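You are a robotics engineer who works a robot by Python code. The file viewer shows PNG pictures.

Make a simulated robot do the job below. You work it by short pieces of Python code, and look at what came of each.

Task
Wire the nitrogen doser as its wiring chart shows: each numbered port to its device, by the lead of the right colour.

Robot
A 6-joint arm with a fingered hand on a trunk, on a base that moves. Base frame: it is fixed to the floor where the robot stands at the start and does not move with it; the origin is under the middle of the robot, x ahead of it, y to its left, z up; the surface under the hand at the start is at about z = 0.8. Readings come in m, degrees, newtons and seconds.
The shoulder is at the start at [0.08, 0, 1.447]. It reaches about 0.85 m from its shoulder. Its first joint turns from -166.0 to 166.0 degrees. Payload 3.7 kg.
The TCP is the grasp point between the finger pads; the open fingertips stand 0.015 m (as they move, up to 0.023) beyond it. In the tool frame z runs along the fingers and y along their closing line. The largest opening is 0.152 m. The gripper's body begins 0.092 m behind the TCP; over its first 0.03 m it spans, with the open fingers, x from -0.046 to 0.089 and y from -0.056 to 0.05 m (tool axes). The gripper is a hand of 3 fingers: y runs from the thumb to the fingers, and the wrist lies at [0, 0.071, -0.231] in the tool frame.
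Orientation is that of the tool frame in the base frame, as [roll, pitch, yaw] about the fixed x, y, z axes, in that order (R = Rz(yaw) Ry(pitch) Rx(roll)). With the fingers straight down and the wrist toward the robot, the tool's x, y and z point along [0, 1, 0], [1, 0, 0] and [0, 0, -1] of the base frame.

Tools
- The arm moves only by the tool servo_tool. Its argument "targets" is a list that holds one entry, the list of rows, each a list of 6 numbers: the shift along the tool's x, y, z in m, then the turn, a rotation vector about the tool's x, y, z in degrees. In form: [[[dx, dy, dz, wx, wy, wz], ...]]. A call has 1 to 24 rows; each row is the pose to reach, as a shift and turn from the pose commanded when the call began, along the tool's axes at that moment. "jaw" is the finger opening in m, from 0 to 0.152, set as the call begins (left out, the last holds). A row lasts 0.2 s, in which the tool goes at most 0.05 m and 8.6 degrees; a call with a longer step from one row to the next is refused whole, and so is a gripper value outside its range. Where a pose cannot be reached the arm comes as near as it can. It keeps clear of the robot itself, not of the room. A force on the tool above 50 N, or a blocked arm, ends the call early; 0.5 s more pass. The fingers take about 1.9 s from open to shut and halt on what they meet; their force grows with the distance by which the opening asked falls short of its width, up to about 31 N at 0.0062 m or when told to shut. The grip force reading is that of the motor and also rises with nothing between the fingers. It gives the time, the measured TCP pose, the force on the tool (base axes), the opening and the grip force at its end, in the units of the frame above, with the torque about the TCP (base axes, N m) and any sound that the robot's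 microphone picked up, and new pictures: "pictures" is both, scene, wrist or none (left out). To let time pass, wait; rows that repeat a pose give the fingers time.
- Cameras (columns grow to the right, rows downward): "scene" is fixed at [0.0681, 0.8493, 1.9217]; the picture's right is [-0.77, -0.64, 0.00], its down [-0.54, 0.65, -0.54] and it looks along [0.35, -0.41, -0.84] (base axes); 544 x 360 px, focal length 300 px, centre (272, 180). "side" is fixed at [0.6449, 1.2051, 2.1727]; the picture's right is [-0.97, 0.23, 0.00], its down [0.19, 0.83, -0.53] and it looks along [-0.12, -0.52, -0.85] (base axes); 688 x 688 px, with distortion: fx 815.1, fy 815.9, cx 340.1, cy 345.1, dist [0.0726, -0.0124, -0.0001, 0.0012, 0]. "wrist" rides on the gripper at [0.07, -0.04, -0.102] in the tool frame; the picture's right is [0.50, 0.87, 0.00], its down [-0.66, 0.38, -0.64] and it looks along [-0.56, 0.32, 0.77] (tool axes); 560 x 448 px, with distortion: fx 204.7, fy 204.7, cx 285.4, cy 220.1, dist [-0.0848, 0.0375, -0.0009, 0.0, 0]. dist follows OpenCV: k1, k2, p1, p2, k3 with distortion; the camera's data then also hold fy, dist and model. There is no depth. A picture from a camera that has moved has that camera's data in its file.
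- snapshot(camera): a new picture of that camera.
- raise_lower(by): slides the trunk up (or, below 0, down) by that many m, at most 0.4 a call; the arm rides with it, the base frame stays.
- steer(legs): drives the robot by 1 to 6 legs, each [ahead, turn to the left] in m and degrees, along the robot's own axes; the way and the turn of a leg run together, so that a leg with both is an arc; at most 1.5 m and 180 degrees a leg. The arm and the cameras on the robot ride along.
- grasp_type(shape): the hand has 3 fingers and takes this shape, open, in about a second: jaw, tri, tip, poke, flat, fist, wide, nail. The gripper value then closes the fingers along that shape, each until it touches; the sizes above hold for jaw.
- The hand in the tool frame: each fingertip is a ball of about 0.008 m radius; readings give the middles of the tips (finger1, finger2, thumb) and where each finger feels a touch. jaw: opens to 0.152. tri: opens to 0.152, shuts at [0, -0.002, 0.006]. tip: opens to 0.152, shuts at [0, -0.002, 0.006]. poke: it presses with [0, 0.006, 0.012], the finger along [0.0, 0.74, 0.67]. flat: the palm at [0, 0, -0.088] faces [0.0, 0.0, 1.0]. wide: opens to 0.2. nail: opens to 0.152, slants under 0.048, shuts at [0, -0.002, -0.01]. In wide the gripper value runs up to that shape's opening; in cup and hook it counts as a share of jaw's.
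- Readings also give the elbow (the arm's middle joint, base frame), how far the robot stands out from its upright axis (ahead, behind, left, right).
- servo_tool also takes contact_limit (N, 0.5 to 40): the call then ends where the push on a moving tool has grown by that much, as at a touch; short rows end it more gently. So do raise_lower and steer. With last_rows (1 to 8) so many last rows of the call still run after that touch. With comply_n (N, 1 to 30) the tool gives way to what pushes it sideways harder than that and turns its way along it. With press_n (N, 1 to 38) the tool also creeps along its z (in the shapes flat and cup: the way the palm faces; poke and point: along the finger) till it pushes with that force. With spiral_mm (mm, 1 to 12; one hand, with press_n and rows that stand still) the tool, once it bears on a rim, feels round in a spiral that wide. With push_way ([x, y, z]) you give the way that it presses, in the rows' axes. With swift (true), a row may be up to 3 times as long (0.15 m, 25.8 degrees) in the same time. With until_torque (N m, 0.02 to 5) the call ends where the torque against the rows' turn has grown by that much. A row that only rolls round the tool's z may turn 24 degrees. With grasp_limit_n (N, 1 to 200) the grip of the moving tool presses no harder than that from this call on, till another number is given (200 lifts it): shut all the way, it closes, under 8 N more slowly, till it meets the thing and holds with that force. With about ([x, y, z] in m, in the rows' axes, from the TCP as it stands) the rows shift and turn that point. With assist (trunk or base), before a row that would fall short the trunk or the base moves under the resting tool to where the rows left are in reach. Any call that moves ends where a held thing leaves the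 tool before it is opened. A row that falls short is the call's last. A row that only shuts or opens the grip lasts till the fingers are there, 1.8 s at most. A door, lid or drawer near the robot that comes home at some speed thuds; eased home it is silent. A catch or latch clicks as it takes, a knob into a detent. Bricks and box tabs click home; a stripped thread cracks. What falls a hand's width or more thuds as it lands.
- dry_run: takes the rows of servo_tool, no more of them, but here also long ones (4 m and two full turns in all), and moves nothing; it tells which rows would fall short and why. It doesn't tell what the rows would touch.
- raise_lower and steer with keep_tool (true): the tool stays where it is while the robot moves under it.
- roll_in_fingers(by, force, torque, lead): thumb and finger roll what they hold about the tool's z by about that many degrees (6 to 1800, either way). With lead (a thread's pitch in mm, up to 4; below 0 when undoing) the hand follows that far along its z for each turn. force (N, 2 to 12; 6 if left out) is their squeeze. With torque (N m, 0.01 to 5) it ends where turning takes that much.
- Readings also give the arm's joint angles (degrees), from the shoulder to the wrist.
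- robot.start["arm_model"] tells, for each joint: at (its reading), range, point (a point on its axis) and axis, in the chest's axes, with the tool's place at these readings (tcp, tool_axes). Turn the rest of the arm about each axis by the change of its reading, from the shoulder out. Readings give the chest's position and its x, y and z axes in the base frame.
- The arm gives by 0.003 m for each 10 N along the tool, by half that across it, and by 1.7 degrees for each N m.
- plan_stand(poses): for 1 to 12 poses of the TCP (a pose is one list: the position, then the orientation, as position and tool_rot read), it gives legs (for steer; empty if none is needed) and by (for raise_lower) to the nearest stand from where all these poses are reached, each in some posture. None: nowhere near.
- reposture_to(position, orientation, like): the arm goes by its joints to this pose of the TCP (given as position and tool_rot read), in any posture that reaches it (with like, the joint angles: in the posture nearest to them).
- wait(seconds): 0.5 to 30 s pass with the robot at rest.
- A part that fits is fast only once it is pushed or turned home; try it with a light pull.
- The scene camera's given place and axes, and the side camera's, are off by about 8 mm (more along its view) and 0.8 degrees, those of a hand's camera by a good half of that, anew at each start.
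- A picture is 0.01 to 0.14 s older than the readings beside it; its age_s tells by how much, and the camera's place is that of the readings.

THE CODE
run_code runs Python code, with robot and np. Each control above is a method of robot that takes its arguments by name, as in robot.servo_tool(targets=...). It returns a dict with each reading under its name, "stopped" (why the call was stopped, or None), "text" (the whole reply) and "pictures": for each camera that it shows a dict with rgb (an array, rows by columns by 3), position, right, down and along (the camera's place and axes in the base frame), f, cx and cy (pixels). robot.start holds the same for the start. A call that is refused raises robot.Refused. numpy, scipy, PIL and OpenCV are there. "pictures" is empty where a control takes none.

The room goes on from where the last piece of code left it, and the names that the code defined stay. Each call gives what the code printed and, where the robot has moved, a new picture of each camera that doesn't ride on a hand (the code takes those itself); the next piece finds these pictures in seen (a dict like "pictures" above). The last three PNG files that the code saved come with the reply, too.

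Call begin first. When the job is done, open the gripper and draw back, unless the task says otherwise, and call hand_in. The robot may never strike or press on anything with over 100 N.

Request:
begin()

```text
The code runs in /workdir/runs/start0.
t: 0.0
position: [0.5248, -0.1069, 0.923]
tool_rot: [180.0, 0.0, 89.9]
contact_force: [-0.2, 0.0, -0.4]
moment: [-0.02, -0.04, 0.02]
gripper_width: 0.1522
gripper_force: 0.0
shape: jaw
fingertips: [[0.0729, 0.0419, 0.0064], [-0.0728, 0.042, 0.0056], [0.0, -0.0833, 0.0063]]
joint angles: [11.8, 49.3, 0.0, 26.7, -8.3, -115.2, -12.6]
elbow: [0.3553, -0.055, 1.2502]
trunk travel left (down, up): [-0.807, 0.033]
robot x, y, heading: [-0.0025, -0.0062, 0.1]
stands out: [0.652, 0.268, 0.304, 0.304]
chest position: [0.0002, 0.0001, 1.4468]
chest axes: [[1.0, 0.0, 0.0], [0.0, 1.0, 0.0], [0.0, 0.0, 1.0]]
at 0 s; pictures: scene, side
```

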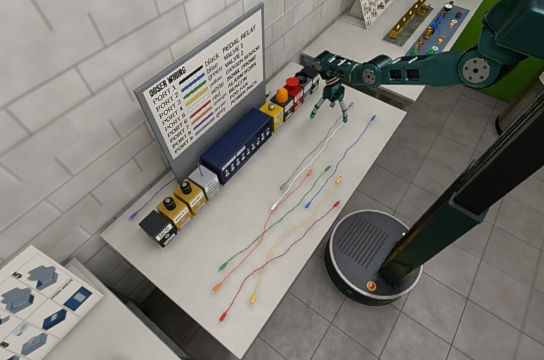

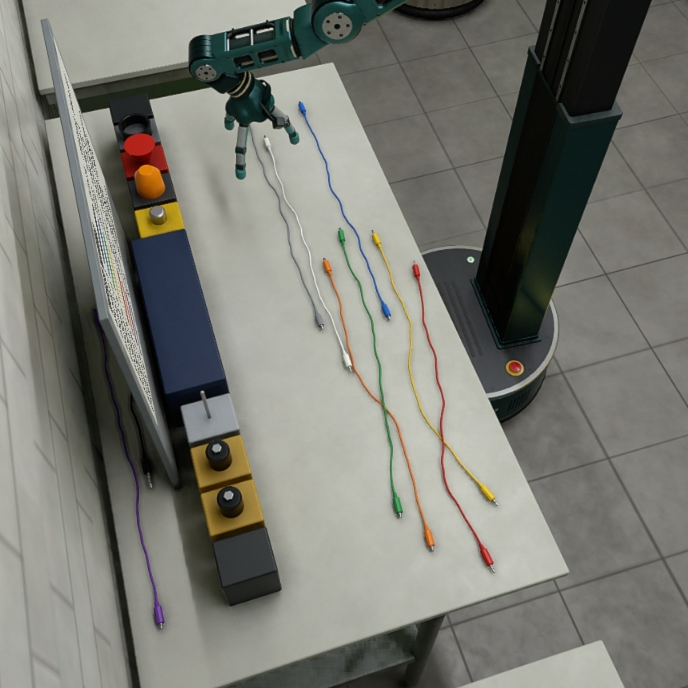

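```python
import cv2, json
from PIL import Image
print(robot.start.keys())
for k,v in robot.start.items():
    if k not in ('pictures',): print(k, v)
for n,p in robot.start['pictures'].items():
    print(n,{k:v for k,v in p.items() if k!='rgb'})
def save(a,name,scale=1,crop=None):
    if crop: a=a[crop[1]:crop[3],crop[0]:crop[2]]
    if scale!=1: a=cv2.resize(np.ascontiguousarray(a),None,fx=scale,fy=scale,interpolation=cv2.INTER_CUBIC)
    Image.fromarray(a).save(name)
r=robot.snapshot(camera='wrist')
print(r['text'])
print({k:v for k,v in r['pictures']['wrist'].items() if k!='rgb'})
save(r['pictures']['wrist']['rgb'],'w.png',2)
save(robot.start['pictures']['scene']['rgb'],'s.png',4,(100,0,400,260))
save(robot.start['pictures']['side']['rgb'],'d.png',2)
```

```text
dict_keys(['stopped', 'text', 't', 'position', 'tool_rot', 'contact_force', 'moment', 'gripper_width', 'gripper_force', 'shape', 'fingertips', 'joint angles', 'elbow', 'trunk travel left (down, up)', 'robot x, y, heading', 'stands out', 'chest position', 'chest axes', 'pictures', 'arm_model'])
stopped None
text t: 0.0
position: [0.5248, -0.1069, 0.923]
tool_rot: [180.0, 0.0, 89.9]
contact_force: [-0.2, 0.0, -0.4]
moment: [-0.02, -0.04, 0.02]
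gripper_width: 0.1522
gripper_force: 0.0
shape: jaw
fingertips: [[0.0729, 0.0419, 0.0064], [-0.0728, 0.042, 0.0056], [0.0, -0.0833, 0.0063]]
joint angles: [11.8, 49.3, 0.0, 26.7, -8.3, -115.2, -12.6]
elbow: [0.3553, -0.055, 1.2502]
trunk travel left (down, up): [-0.807, 0.033]
robot x, y, heading: [-0.0025, -0.0062, 0.1]
stands out: [0.652, 0.268, 0.304, 0.304]
chest position: [0.0002, 0.0001, 1.4468]
chest axes: [[1.0, 0.0, 0.0], [0.0, 1.0, 0.0], [0.0, 0.0, 1.0]]
t 0.0
position [0.5248, -0.1069, 0.923]
tool_rot [180.0, 0.0, 89.9]
contact_force [-0.2, 0.0, -0.4]
moment [-0.02, -0.04, 0.02]
gripper_width 0.1522
gripper_force 0.0
shape jaw
fingertips [[0.0729, 0.0419, 0.0064], [-0.0728, 0.042, 0.0056], [0.0, -0.0833, 0.0063]]
joint angles [11.8, 49.3, 0.0, 26.7, -8.3, -115.2, -12.6]
elbow [0.3553, -0.055, 1.2502]
trunk travel left (down, up) [-0.807, 0.033]
robot x, y, heading [-0.0025, -0.0062, 0.1]
stands out [0.652, 0.268, 0.304, 0.304]
chest position [0.0002, 0.0001, 1.4468]
chest axes [[1.0, 0.0, 0.0], [0.0, 1.0, 0.0], [0.0, 0.0, 1.0]]
arm_model {'at': [11.75, 49.32, 0.0, 26.68, -8.32, -115.17, -12.61], 'range': [[-164.0, 164.0], [-66.0, 124.0], [0.0, 0.0], [2.0, 147.0], [-164.0, 164.0], [-115.0, 55.0], [-172.0, 172.0]], 'point': [[0.0799, 0.0001, 0.0983], [0.0799, 0.0001, 0.0001], [0.156, -0.0158, -0.0667], [0.3557, -0.0573, -0.1958], [0.427, -0.0722, -0.2501], [0.596, -0.1073, -0.2932], [0.551, -0.1073, -0.3468]], 'axis': [[0.0, 0.0, -1.0], [-0.2037, -0.979, 0.0], [0.0, 0.0, 0.0], [-0.2037, -0.979, 0.0], [0.9499, -0.1977, -0.2419], [-0.1673, -0.9759, 0.1404], [-0.6428, 0.0, -0.7661]], 'slides': [False, False, False, False, False, False, False], 'tcp': [0.5253, -0.1073, -0.5237], 'tool_axes': [[0.0, 1.0, 0.0], [1.0, 0.0, 0.0], [0.0, 0.0, -1.0]]}
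scene {'position': array([0.0681, 0.8493, 1.9217]), 'right': array([-0.7679, -0.6406,  0.    ]), 'down': array([-0.5394,  0.6465, -0.5395]), 'along': array([ 0.3456, -0.4143, -0.842 ]), 'f': 300.5, 'cx': 272.0, 'cy': 180.0, 'age_s': 0.049}
wrist {'position': array([ 0.4851, -0.0385,  1.0262]), 'right': array([ 8.662e-01,  4.996e-01, -8.000e-04]), 'down': array([ 0.383 , -0.663 ,  0.6432]), 'along': array([ 0.3208, -0.5576, -0.7656]), 'f': 204.7, 'cx': 285.4, 'cy': 220.1, 'fy': 204.7, 'dist': array([-0.0848,  0.0375, -0.0009,  0.    ,  0.    ]), 'model': 'radial', 'age_s': 0.037}
side {'position': array([0.6449, 1.2051, 2.1727]), 'right': array([-0.9743,  0.2254,  0.    ]), 'down': array([ 0.1913,  0.8267, -0.5292]), 'along': array([-0.1193, -0.5155, -0.8485]), 'f': 815.1, 'cx': 340.1, 'cy': 345.1, 'fy': 815.9, 'dist': array([ 0.0726, -0.0124, -0.0001,  0.0012,  0.    ]), 'model': 'radial', 'age_s': 0.037}
taken
{'position': array([ 0.4851, -0.0385,  1.0262]), 'right': array([ 8.662e-01,  4.996e-01, -8.000e-04]), 'down': array([ 0.383 , -0.663 ,  0.6432]), 'along': array([ 0.3208, -0.5576, -0.7656]), 'f': 204.7, 'cx': 285.4, 'cy': 220.1, 'fy': 204.7, 'dist': array([-0.0848,  0.0375, -0.0009,  0.    ,  0.    ]), 'model': 'radial', 'age_s': 0.037}
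at 0 s; pictures: w.png, s.png, d.png
```

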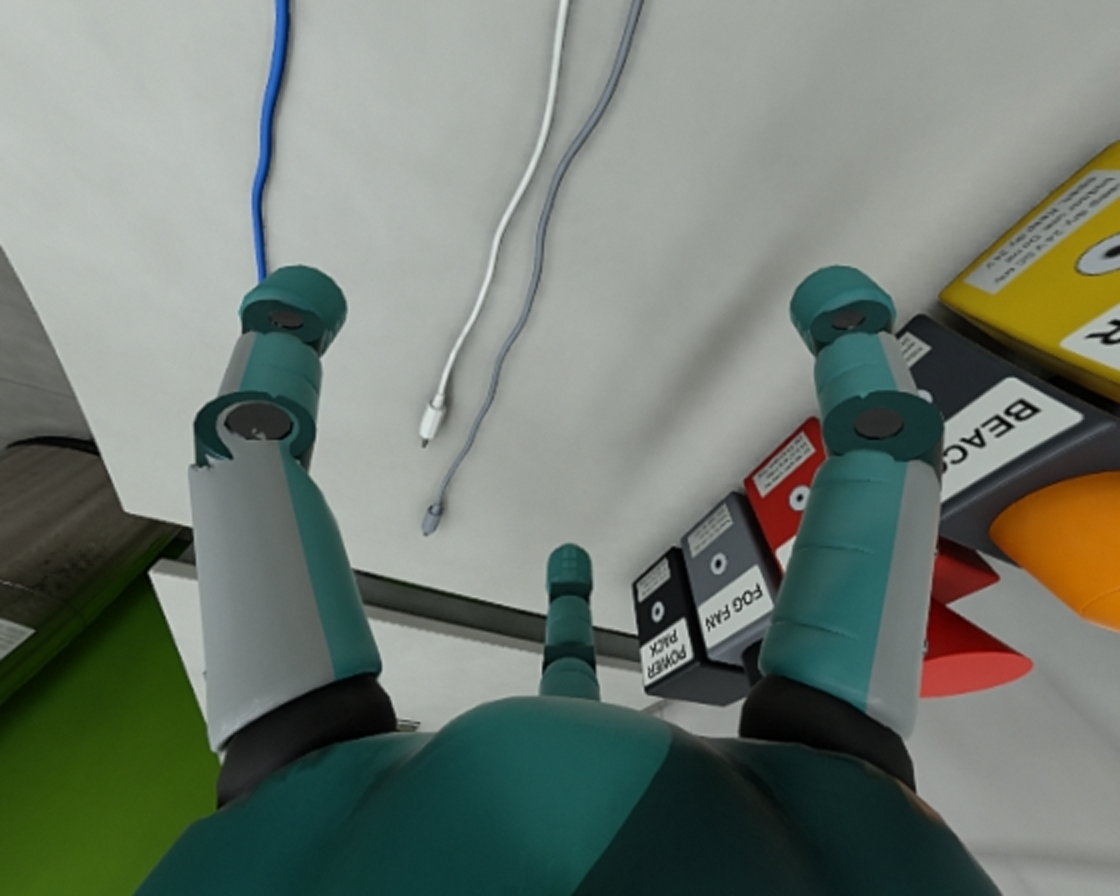

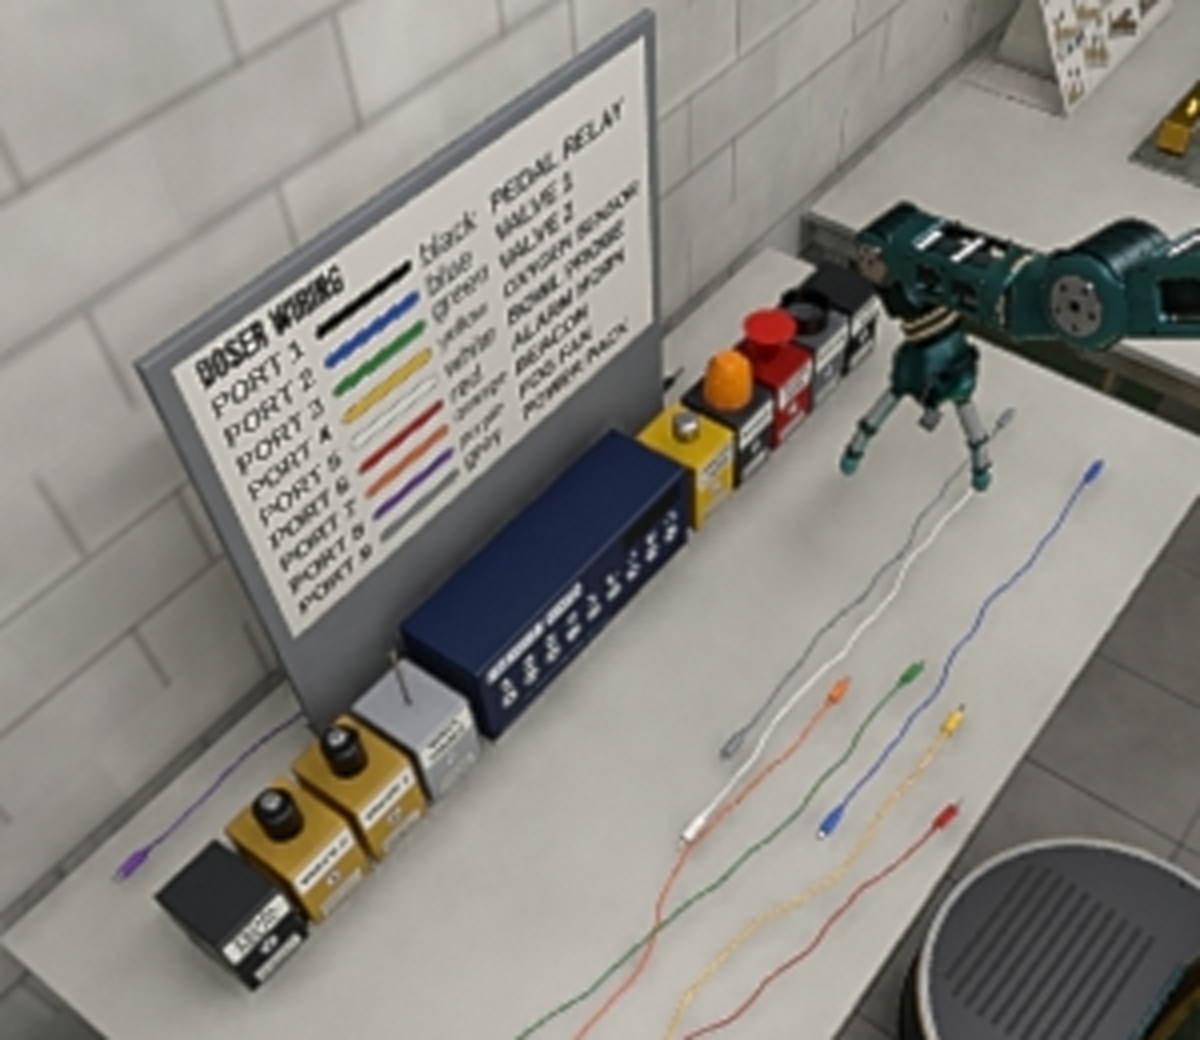

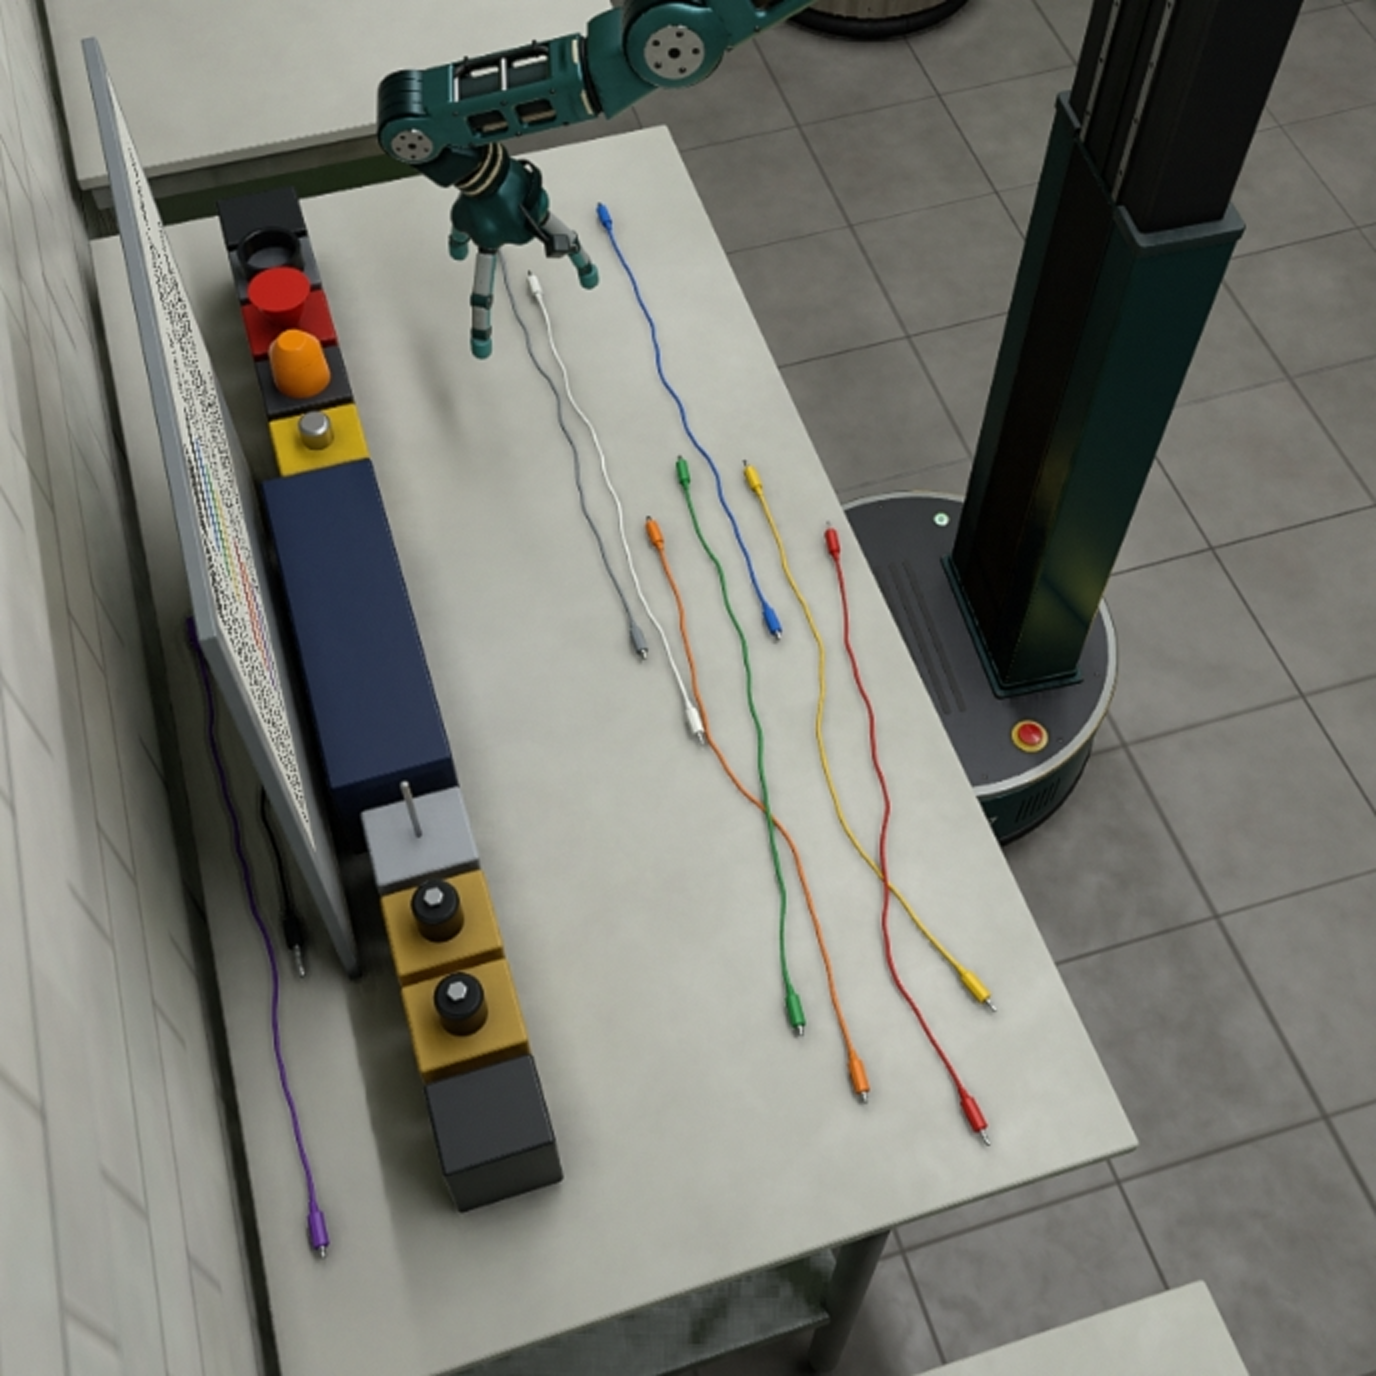

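```python
import time
from scipy.spatial.transform import Rotation as Rot
from scipy.optimize import least_squares
np.set_printoptions(precision=4,suppress=True,linewidth=160)
def Kd(c):
    K=np.array([[c['f'],0,c['cx']],[0,c.get('fy',c['f']),c['cy']],[0,0,1.]])
    d=np.array(c.get('dist',np.zeros(5)),float)
    return K,d
def camR(c):
    M=np.array([c['right'],c['down'],c['along']]).T
    U,_,V=np.linalg.svd(M); return U@V
def ray(c,uv):
    K,d=Kd(c)
    p=cv2.undistortPointsIter(np.array(uv,float).reshape(-1,1,2),K,d,None,None,(cv2.TERM_CRITERIA_COUNT|cv2.TERM_CRITERIA_EPS,100,1e-9)).reshape(-1,2)
    v=np.c_[p,np.ones(len(p))]@camR(c).T
    v/=np.linalg.norm(v,axis=1)[:,None]
    return v[0] if np.ndim(uv)==1 else v
def proj(c,P):
    K,d=Kd(c)
    Q=(np.atleast_2d(P)-c['position'])@camR(c)
    x=Q[:,0]/Q[:,2];y=Q[:,1]/Q[:,2];r2=x*x+y*y
    s=1+d[0]*r2+d[1]*r2**2+d[4]*r2**3
    xd=x*s+2*d[2]*x*y+d[3]*(r2+2*x*x); yd=y*s+d[2]*(r2+2*y*y)+2*d[3]*x*y
    uv=np.c_[K[0,0]*xd+K[0,2],K[1,1]*yd+K[1,2]]
    return uv[0] if np.ndim(P)==1 else uv
def onplane(c,uv,val,ax=2):
    v=ray(c,uv); t=(val-c['position'][ax])/v[...,ax]
    return c['position']+v*np.asarray(t)[...,None]
def tri(obs):
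    A=np.zeros((3,3));b=np.zeros(3)
    for c,uv in obs:
        v=ray(c,uv);M=np.eye(3)-np.outer(v,v);A+=M;b+=M@c['position']
    P=np.linalg.solve(A,b)
    return P,[float(np.round(np.linalg.norm(proj(c,P)-uv),2)) for c,uv in obs]
S0=robot.start['pictures']['scene'];D0=robot.start['pictures']['side'];W0=robot.start['pictures']['wrist']
def sc(u,v): return np.array([100+(u+.5)/4-.5,(v+.5)/4-.5])
def sd(u,v): return np.array([(u+.5)/2-.5,(v+.5)/2-.5])
pairs={'grey':((732,745),(639,638)),'blueR':((1095,470),(604,216)),'blueL':((829,824),(773,622)),'purple':((131,864),(318,1228)),'red':((946,816),(832,541)),
'chartTL':((140,362),(207,638)),'chartTR':((650,10),(92,39)),'doser_tfL':((483,700),(449,760)),'doser_tfR':((686,472),(372,460)),'doser_tbL':((402,630),(331,787)),'doser_tbR':((614,431),(264,482)),
'relay_bfL':((252,990),(562,1180)),'relay_tbL':((157,893),(444,1170)),'beacon':((730,357),(295,340)),'horn':((769,326),(279,290)),'probe':((393,650),(405,784)),'valve':((272,800),(457,990)),'tablecorner':((775,248),(92,240))}
for k,(a,b) in pairs.items(): print(k,tri([(S0,sc(*a)),(D0,sd(*b))]))
for k,uv in {'t1':(668,126),'t2':(1137,1143),'t3':(92,240),'t4':(280,1370),'chartbase':(355,975),'blackplug':(294,932),'purple2':(191,628),'wall':(250,1300)}.items(): print(k,onplane(D0,sd(*uv),0.8))
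save(S0['rgb'],'s.png',3)
save(D0['rgb'],'d.png',5,(60,280,220,520))
```

```text
grey (array([0.4776, 0.2863, 0.784 ]), [0.68, 1.48])
blueR (array([ 0.3831, -0.3571,  0.7627]), [1.49, 3.17])
blueL (array([0.3377, 0.2947, 0.7789]), [0.73, 1.51])
purple (array([0.8592, 0.8028, 0.796 ]), [0.9, 2.23])
red (array([0.248 , 0.2031, 0.7727]), [0.76, 1.53])
chartTL (array([0.8048, 0.5836, 1.3324]), [2.28, 5.3])
chartTR (array([ 0.8459, -0.0209,  1.3269]), [2.17, 5.09])
doser_tfL (array([0.6837, 0.4471, 0.875 ]), [1.2, 2.78])
doser_tfR (array([0.7076, 0.0916, 0.9021]), [1.03, 2.39])
doser_tbL (array([0.7908, 0.4584, 0.9038]), [0.79, 1.89])
doser_tbR (array([0.8155, 0.0961, 0.9027]), [1.09, 2.62])
relay_bfL (array([0.6579, 0.8097, 0.7926]), [1.05, 2.39])
relay_tbL (array([0.7447, 0.8104, 0.8966]), [1.19, 2.79])
beacon (array([ 0.7616, -0.0529,  0.9417]), [1.71, 4.03])
horn (array([ 0.7715, -0.1434,  0.9259]), [1.57, 3.7])
probe (array([0.7226, 0.5129, 0.9821]), [1.42, 3.29])
valve (array([0.7102, 0.6861, 0.9418]), [1.15, 2.65])
tablecorner (array([ 1.0038, -0.4734,  0.7448]), [1.52, 3.85])
t1 [ 0.2801 -0.4435  0.8   ]
t2 [0.1802 0.892  0.8   ]
t3 [ 0.988  -0.3955  0.8   ]
t4 [0.8965 0.9073 0.8   ]
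chartbase [0.8022 0.5963 0.8   ]
blackplug [0.8507 0.5426 0.8   ]
purple2 [0.9175 0.1868 0.8   ]
wall [0.9151 0.8502 0.8   ]
at 0 s; pictures: s.png, d.png
```

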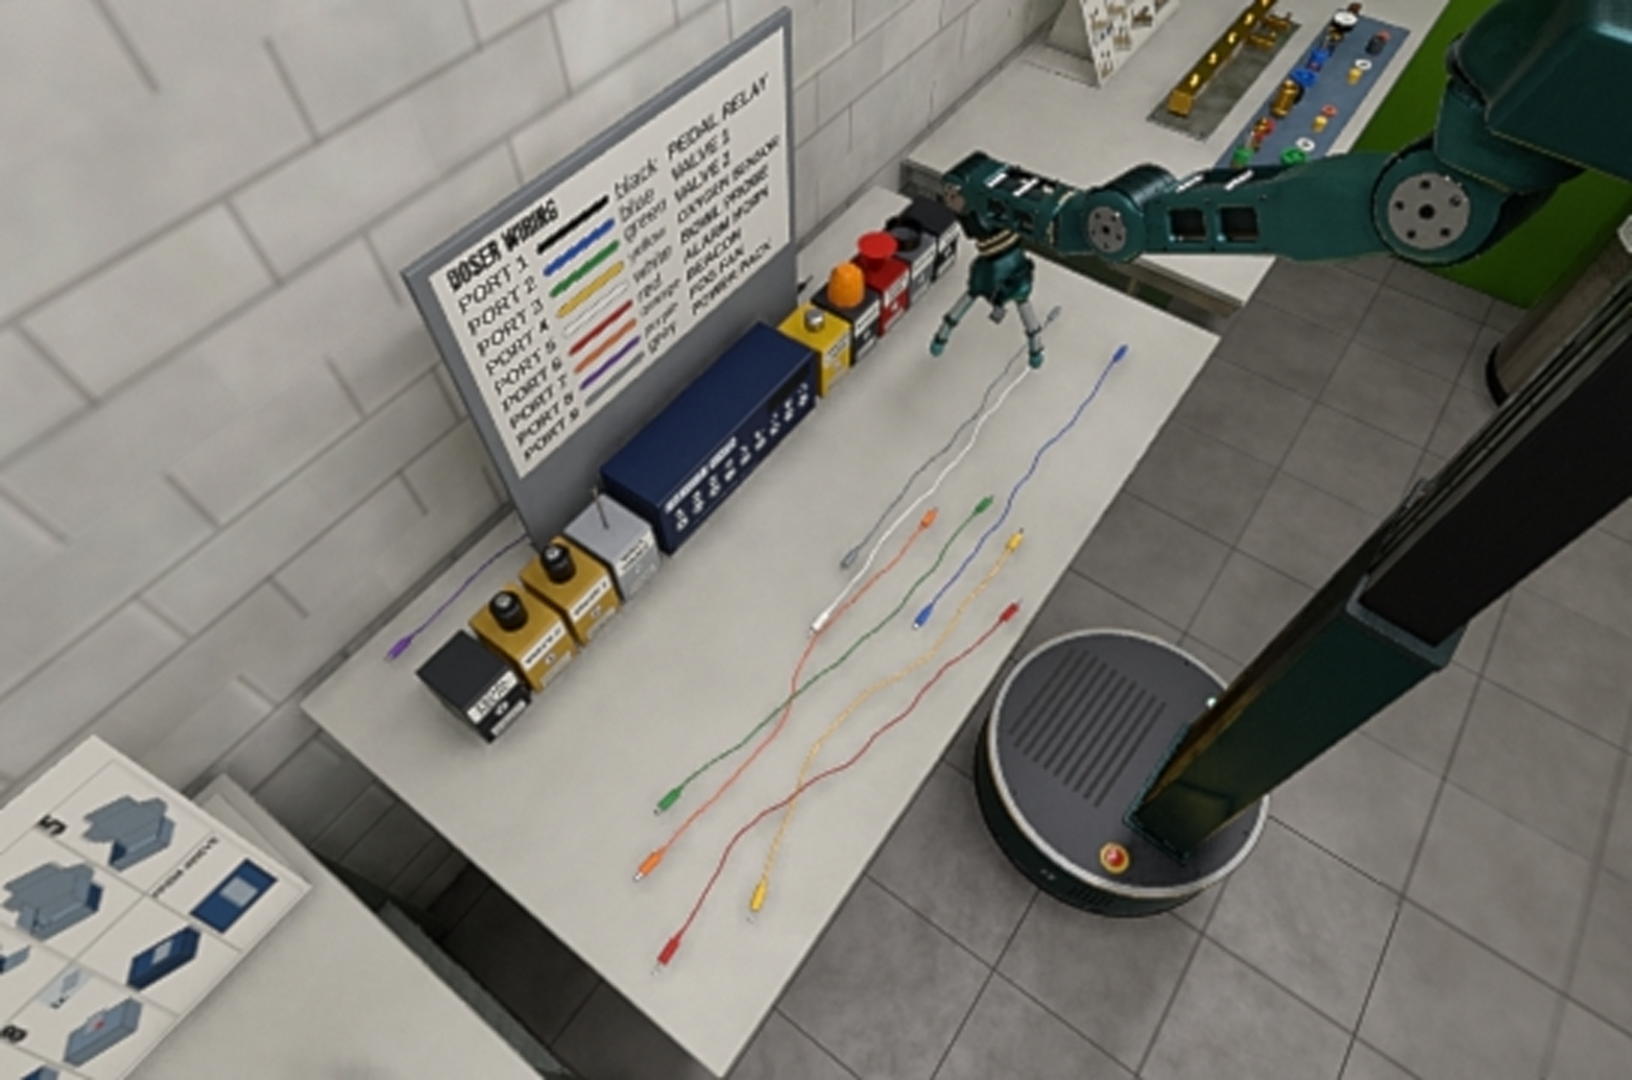

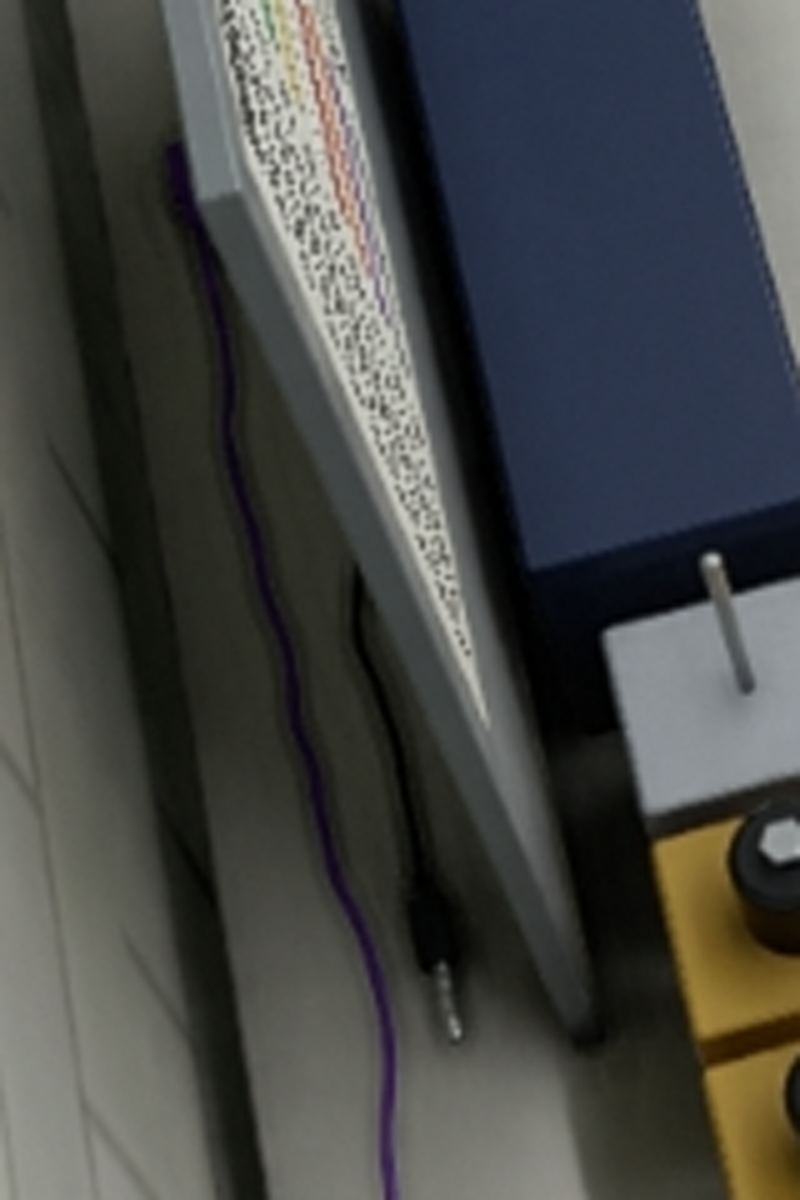

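```python
AM=robot.start['arm_model']
IDX=[0,1,3,4,5,6]
Q0=np.array(AM['at'])[IDX];PT=np.array(AM['point'])[IDX];AX=np.array(AM['axis'])[IDX];AX/=np.linalg.norm(AX,axis=1)[:,None]
RNG=np.array(AM['range'])[IDX]
TCP0=np.array(AM['tcp']);RT0=np.array(AM['tool_axes']).T
def rodr(a,t):
    K=np.array([[0,-a[2],a[1]],[a[2],0,-a[0]],[-a[1],a[0],0]]);return np.eye(3)+np.sin(t)*K+(1-np.cos(t))*K@K
def fk(q,full=False):
    R=np.eye(3);t=np.zeros(3);pts=[];axs=[]
    for i in range(6):
        pts.append(R@PT[i]+t);axs.append(R@AX[i])
        Ri=rodr(AX[i],np.radians(q[i]-Q0[i]));ti=PT[i]-Ri@PT[i]
        t=R@ti+t;R=R@Ri
    p=R@TCP0+t;Rt=R@RT0
    return (p,Rt,np.array(pts),np.array(axs)) if full else (p,Rt)
def ik(p,R,q0,iters=60,lim=True):
    q=np.array(q0,float)
    for it in range(iters):
        pp,RR,pts,axs=fk(q,True)
        e=np.r_[p-pp,0.3*Rot.from_matrix(R@RR.T).as_rotvec()]
        if np.linalg.norm(e)<1e-5: break
        J=np.r_[np.cross(axs,pp-pts).T,0.3*axs.T]
        dq=np.linalg.solve(J.T@J+1e-4*np.eye(6),J.T@e)
        m=np.abs(dq).max()
        if m>0.4:dq*=0.4/m
        q=q+np.degrees(dq)
        if lim:q=np.clip(q,RNG[:,0],RNG[:,1])
    return q,np.linalg.norm(e)
def Rz(d): return Rot.from_euler('z',d,degrees=True).as_matrix()
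def Ry(d): return Rot.from_euler('y',d,degrees=True).as_matrix()
def Rx(d): return Rot.from_euler('x',d,degrees=True).as_matrix()
def Rrpy(r): return Rot.from_euler('xyz',r,degrees=True).as_matrix()
def rpy(R): return Rot.from_matrix(R).as_euler('xyz',degrees=True)
def down(yaw): return Rrpy([180,0,yaw])   # tool x points at azimuth yaw
rng=np.random.default_rng(0)
def allik(p,R,chest=(0,0,1.4468,0),n=24):
    Rc=Rz(chest[3]);pc=Rc.T@(np.array(p)-np.array(chest[:3]));Rr=Rc.T@R
    sols=[]
    for k in range(n):
        q0=rng.uniform(RNG[:,0],RNG[:,1]);q0[0]=-np.degrees(np.arctan2(pc[1],pc[0]-.08))+rng.normal()*15;q0[1]=rng.uniform(0,80)
        q,e=ik(pc,Rr,q0)
        if e<2e-4 and not any(np.abs(q-s).max()<2 for s in sols): sols.append(q)
    return sols
print(fk(Q0,True))
for p in [(0.66,0.0,0.85),(0.40,0.0,0.81)]:
  for h in [1.447,1.3]:
    for yaw in [0,45,90,135,180,225,270,315]:
        print(p,h,yaw,[np.round(s).astype(int).tolist() for s in allik(p,down(yaw),(0,0,h,0),12)])
```

```text
(array([ 0.5253, -0.1073, -0.5237]), array([[ 0.,  1.,  0.],
       [ 1.,  0.,  0.],
       [ 0.,  0., -1.]]), array([[ 0.0799,  0.0001,  0.0983],
       [ 0.0799,  0.0001,  0.0001],
       [ 0.3557, -0.0573, -0.1958],
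       [ 0.427 , -0.0722, -0.2501],
       [ 0.596 , -0.1073, -0.2932],
       [ 0.551 , -0.1073, -0.3468]]), array([[ 0.    ,  0.    , -1.    ],
       [-0.2037, -0.979 ,  0.    ],
       [-0.2037, -0.979 ,  0.    ],
       [ 0.9499, -0.1977, -0.2419],
       [-0.1673, -0.9759,  0.1404],
       [-0.6428,  0.    , -0.7661]]))
(0.66, 0.0, 0.85) 1.447 0 []
(0.66, 0.0, 0.85) 1.447 45 []
(0.66, 0.0, 0.85) 1.447 90 []
(0.66, 0.0, 0.85) 1.447 135 []
(0.66, 0.0, 0.85) 1.447 180 []
(0.66, 0.0, 0.85) 1.447 225 []
(0.66, 0.0, 0.85) 1.447 270 []
(0.66, 0.0, 0.85) 1.447 315 []
(0.66, 0.0, 0.85) 1.3 0 []
(0.66, 0.0, 0.85) 1.3 45 []
(0.66, 0.0, 0.85) 1.3 90 []
(0.66, 0.0, 0.85) 1.3 135 []
(0.66, 0.0, 0.85) 1.3 180 []
(0.66, 0.0, 0.85) 1.3 225 [[-5, 46, 51, -32, -71, -126]]
(0.66, 0.0, 0.85) 1.3 270 []
(0.66, 0.0, 0.85) 1.3 315 [[5, 46, 51, 32, -71, 126]]
(0.4, 0.0, 0.81) 1.447 0 [[12, 7, 75, 39, -92, 75]]
(0.4, 0.0, 0.81) 1.447 45 [[8, 15, 63, 25, -110, 39]]
(0.4, 0.0, 0.81) 1.447 90 []
(0.4, 0.0, 0.81) 1.447 135 [[-8, 15, 63, -25, -110, -39]]
(0.4, 0.0, 0.81) 1.447 180 [[-12, 7, 75, -39, -92, -75]]
(0.4, 0.0, 0.81) 1.447 225 [[-10, -3, 86, -36, -63, -114]]
(0.4, 0.0, 0.81) 1.447 270 []
(0.4, 0.0, 0.81) 1.447 315 [[11, -3, 86, 36, -63, 114]]
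(0.4, 0.0, 0.81) 1.3 0 []
(0.4, 0.0, 0.81) 1.3 45 []
(0.4, 0.0, 0.81) 1.3 90 []
(0.4, 0.0, 0.81) 1.3 135 []
(0.4, 0.0, 0.81) 1.3 180 []
(0.4, 0.0, 0.81) 1.3 225 [[-10, -2, 118, -32, -90, -132]]
(0.4, 0.0, 0.81) 1.3 270 []
(0.4, 0.0, 0.81) 1.3 315 [[11, -2, 118, 32, -90, 132]]
at 0 s; pictures: none, as the robot has not moved
```

```python
ST={'r':robot.start}
def upd(r):
    if 'position' in r: ST['r']=r
    return r
def P(): return np.array(ST['r']['position'])
def RR(): return Rrpy(ST['r']['tool_rot'])
def Q(): return np.array(ST['r']['joint angles'])[IDX]
def servo(rows,**k): return upd(robot.servo_tool(targets=[[list(map(float,x)) for x in rows]],**k))
def jaw(w,n=1,**k): return servo([[0]*6]*n,jaw=float(w),**k)
def snap(c='wrist'): return robot.snapshot(camera=c)['pictures'][c]
ims=[]
for sh in ['jaw','tip','nail']:
    r=upd(robot.grasp_type(shape=sh));row=[]
    for w in [0.06,0.04,0.025,0.012,0.0]:
        r=jaw(w,pictures='wrist');print(sh,w,r['gripper_width'],r['gripper_force'],r['fingertips'])
        if w in (0.04,0.012,0.0): row.append(r['pictures']['wrist']['rgb'])
    ims.append(np.hstack(row))
print(r['text'])
save(np.vstack(ims),'w.png')
```

```text
jaw 0.06 0.0554 0.1 [[0.0289, 0.0177, 0.006], [-0.0291, 0.018, 0.0058], [0.0, -0.0363, 0.0052]]
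jaw 0.04 0.039 0.1 [[0.0233, 0.013, 0.0059], [-0.0227, 0.0127, 0.0064], [-0.0003, -0.0287, 0.0063]]
jaw 0.025 0.0249 0.1 [[0.0132, 0.0076, 0.0041], [-0.0143, 0.0078, 0.0036], [0.0001, -0.0182, 0.0043]]
jaw 0.012 0.0121 0.0 [[0.0082, 0.0048, 0.0037], [-0.0078, 0.0054, 0.0043], [-0.0004, -0.0106, 0.0037]]
jaw 0.0 0.0 30.7 [[0.0063, 0.0045, 0.0075], [-0.0051, 0.0039, 0.0069], [-0.0003, -0.0065, 0.0074]]
tip 0.06 0.058 0.0 [[0.0296, 0.0169, 0.0045], [-0.0303, 0.0169, 0.0052], [-0.0008, -0.0382, 0.0058]]
tip 0.04 0.0401 0.1 [[0.023, 0.0129, 0.0051], [-0.0235, 0.0138, 0.0056], [0.0, -0.027, 0.0058]]
tip 0.025 0.0249 0.1 [[0.017, 0.0097, 0.0049], [-0.0171, 0.0093, 0.005], [-0.0003, -0.0209, 0.0064]]
tip 0.012 0.0103 0.1 [[0.0107, 0.006, 0.0065], [-0.0101, 0.0055, 0.0064], [0.0003, -0.0127, 0.006]]
tip 0.0 0.0002 30.9 [[0.0063, 0.0044, 0.0064], [-0.0058, 0.0017, 0.0056], [0.0001, -0.0059, 0.0064]]
nail 0.06 0.0389 0.0 [[0.0204, 0.0117, -0.0061], [-0.0198, 0.0113, -0.0059], [-0.0003, -0.0274, -0.0023]]
nail 0.04 0.0392 0.0 [[0.0245, 0.0147, -0.0105], [-0.0233, 0.0146, -0.0104], [-0.0003, -0.0282, -0.0102]]
nail 0.025 0.0243 0.0 [[0.0166, 0.0088, -0.0106], [-0.0156, 0.0097, -0.0112], [0.0003, -0.02, -0.0099]]
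nail 0.012 0.0101 0.0 [[0.0102, 0.0061, -0.0112], [-0.0112, 0.0064, -0.0107], [-0.0003, -0.013, -0.0106]]
nail 0.0 0.0 30.6 [[0.0072, 0.0044, -0.009], [-0.0071, 0.0041, -0.0087], [0.0002, -0.0071, -0.0087]]
t: 23.7
position: [0.5248, -0.1069, 0.923]
tool_rot: [180.0, 0.0, 89.9]
contact_force: [-0.7, 1.5, -0.3]
mean force: [-0.23, 0.15, -0.12]
moment: [0.03, 0.06, 0.0]
gripper_width: 0.0
gripper_force: 30.6
shape: nail
fingertips: [[0.0072, 0.0044, -0.009], [-0.0071, 0.0041, -0.0087], [0.0002, -0.0071, -0.0087]]
joint angles: [11.8, 49.3, 0.0, 26.7, -8.3, -115.2, -12.6]
elbow: [0.3553, -0.055, 1.2502]
joints allow a turn about the tool's z of: [180.0, -160.0]
trunk travel left (down, up): [-0.807, 0.033]
robot x, y, heading: [-0.0025, -0.0062, 0.1]
stands out: [0.652, 0.268, 0.304, 0.304]
chest position: [0.0002, 0.0001, 1.4468]
chest axes: [[1.0, 0.0, -0.0001], [0.0, 1.0, 0.0], [0.0001, 0.0, 1.0]]
at 24 s; pictures: scene, side, w.png
```

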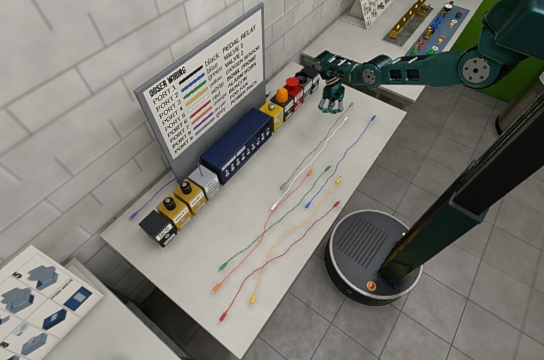

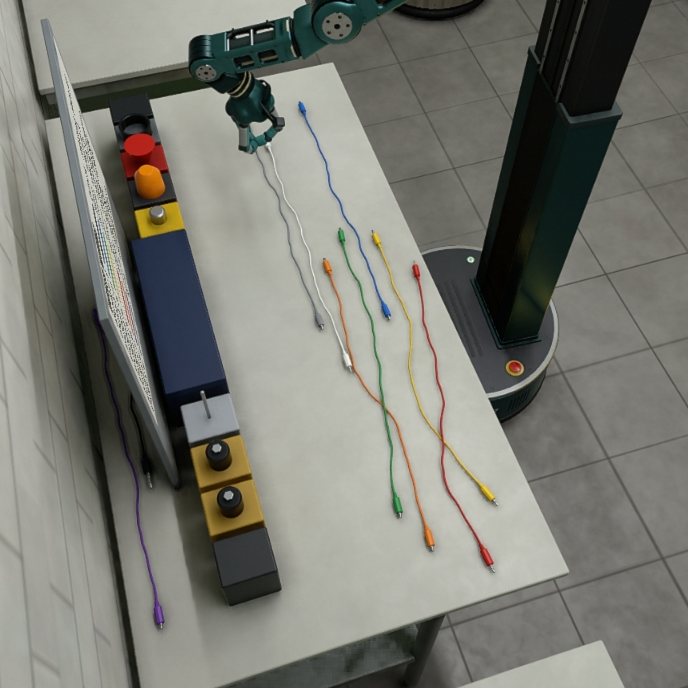

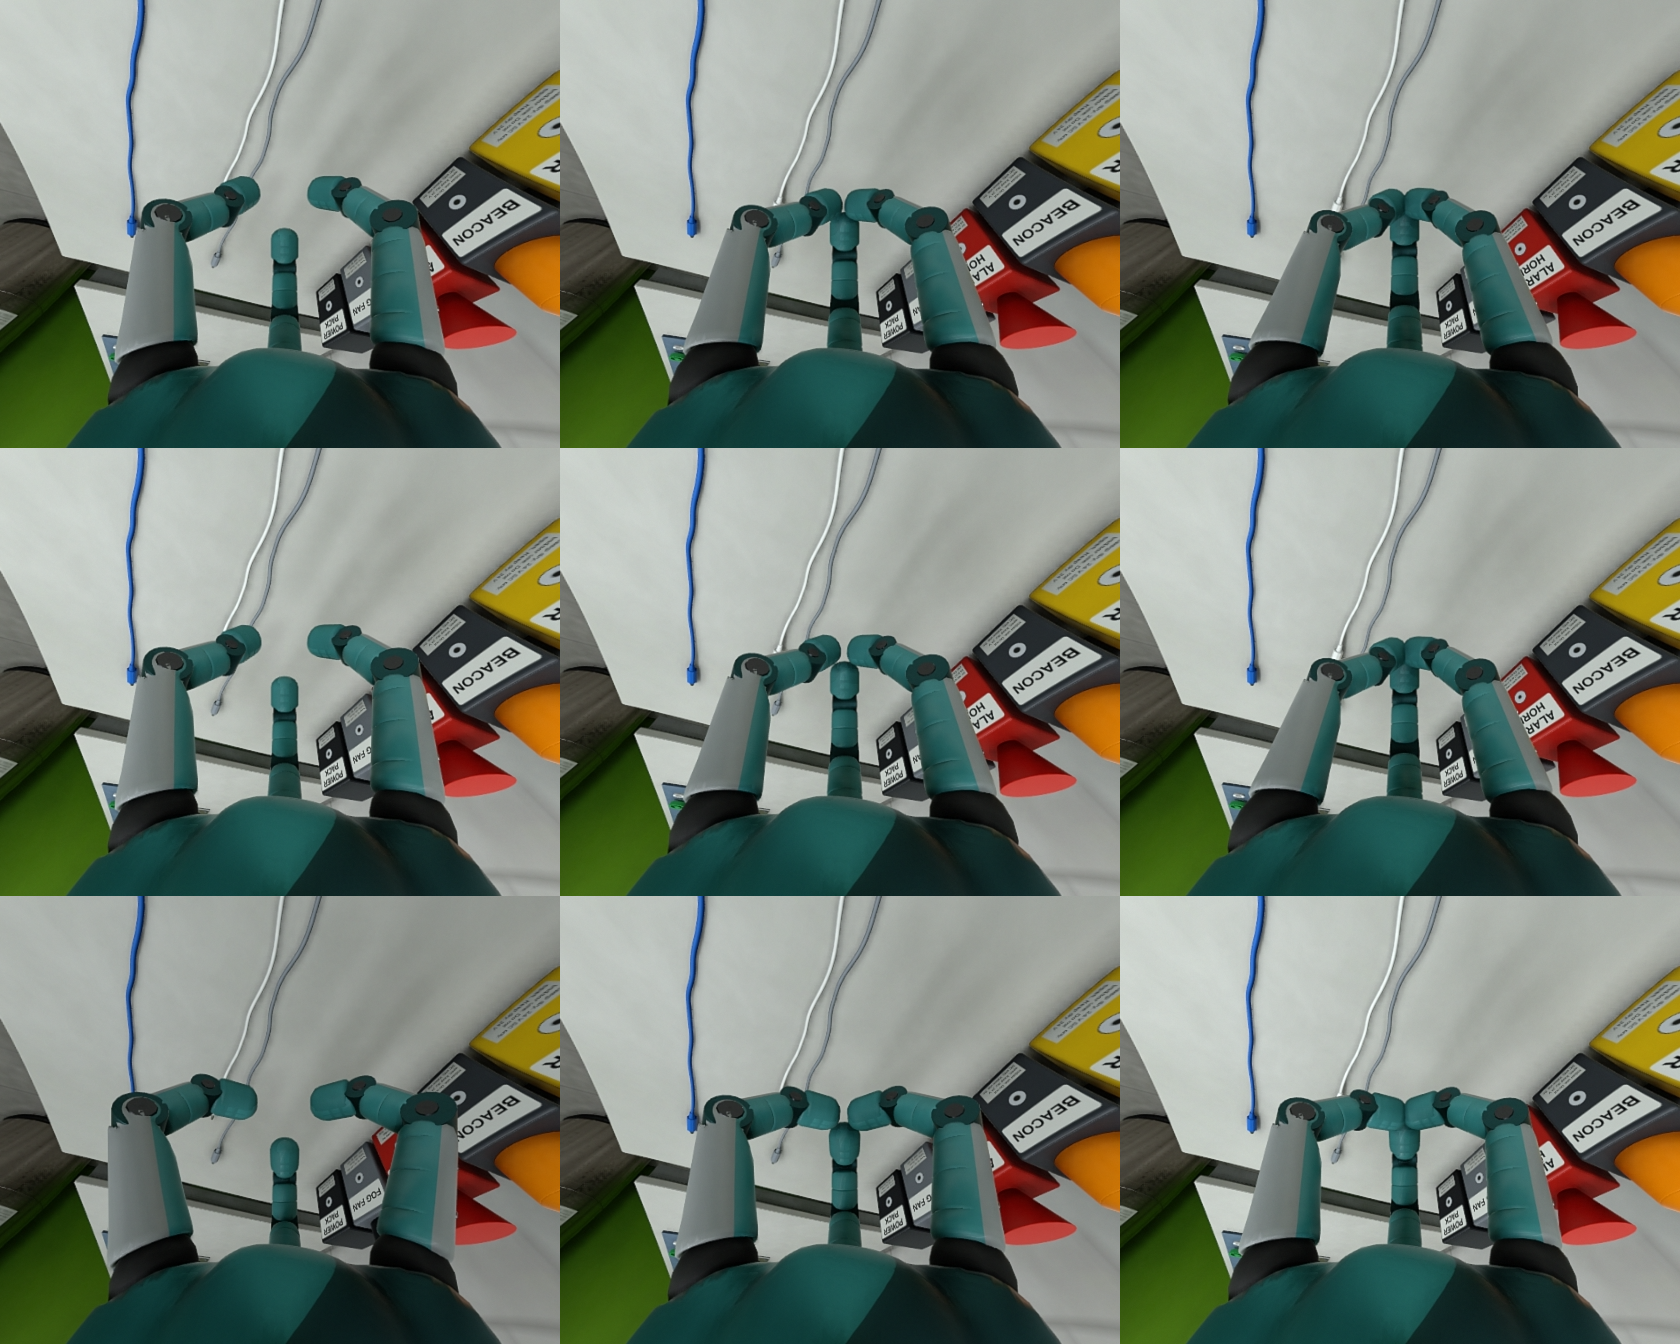

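```python
def toolcam(c,p=None,R=None):
    p=P() if p is None else p;R=RR() if R is None else R
    d=dict(c);d['position']=R.T@(c['position']-p)
    for k in ('right','down','along'):d[k]=R.T@c[k]
    return d
TC=toolcam(W0,np.array(robot.start['position']),Rrpy(robot.start['tool_rot']))
print({k:v for k,v in TC.items() if k!='rgb'})
upd(robot.grasp_type(shape='tip'))
r=jaw(0.02,3,pictures='wrist');print(r['gripper_width'],r['fingertips'])
c=r['pictures']['wrist']
im=cv2.resize(c['rgb'],None,fx=3,fy=3,interpolation=cv2.INTER_CUBIC)
u=np.array([np.cos(np.radians(30)),np.sin(np.radians(30)),0])
for rr in np.arange(0,0.081,0.01):
    pts=proj(TC,np.array([u*rr+[0,0,z] for z in np.linspace(-0.08,0.02,20)]))*3+1
    cv2.polylines(im,[pts.astype(np.int32)],False,(255,255,0),1)
for z in np.arange(-0.08,0.021,0.01):
    pts=proj(TC,np.array([u*rr+[0,0,z] for rr in np.linspace(0,0.08,20)]))*3+1
    cv2.polylines(im,[pts.astype(np.int32)],False,(255,0,0) if abs(z)<1e-6 else (255,255,0),1)
for t in r['fingertips']:
    q=proj(TC,np.array(t))*3+1;cv2.circle(im,tuple(q.astype(int)),4,(255,0,255),-1)
save(im,'w.png',1,(300,400,1500,1200))
save(snap('side')['rgb'],'d.png',6,(180,30,340,190))
```

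```text
{'position': array([ 0.0683, -0.0398, -0.1032]), 'right': array([0.5011, 0.8653, 0.0008]), 'down': array([-0.6623,  0.3842, -0.6432]), 'along': array([-0.557 ,  0.3218,  0.7656]), 'f': 204.7, 'cx': 285.4, 'cy': 220.1, 'fy': 204.7, 'dist': array([-0.0848,  0.0375, -0.0009,  0.    ,  0.    ]), 'model': 'radial', 'age_s': 0.037}
0.0198 [[0.0153, 0.0094, 0.0056], [-0.0157, 0.0089, 0.0065], [0.0003, -0.018, 0.0067]]
at 28 s; pictures: scene, side, w.png, d.png
```

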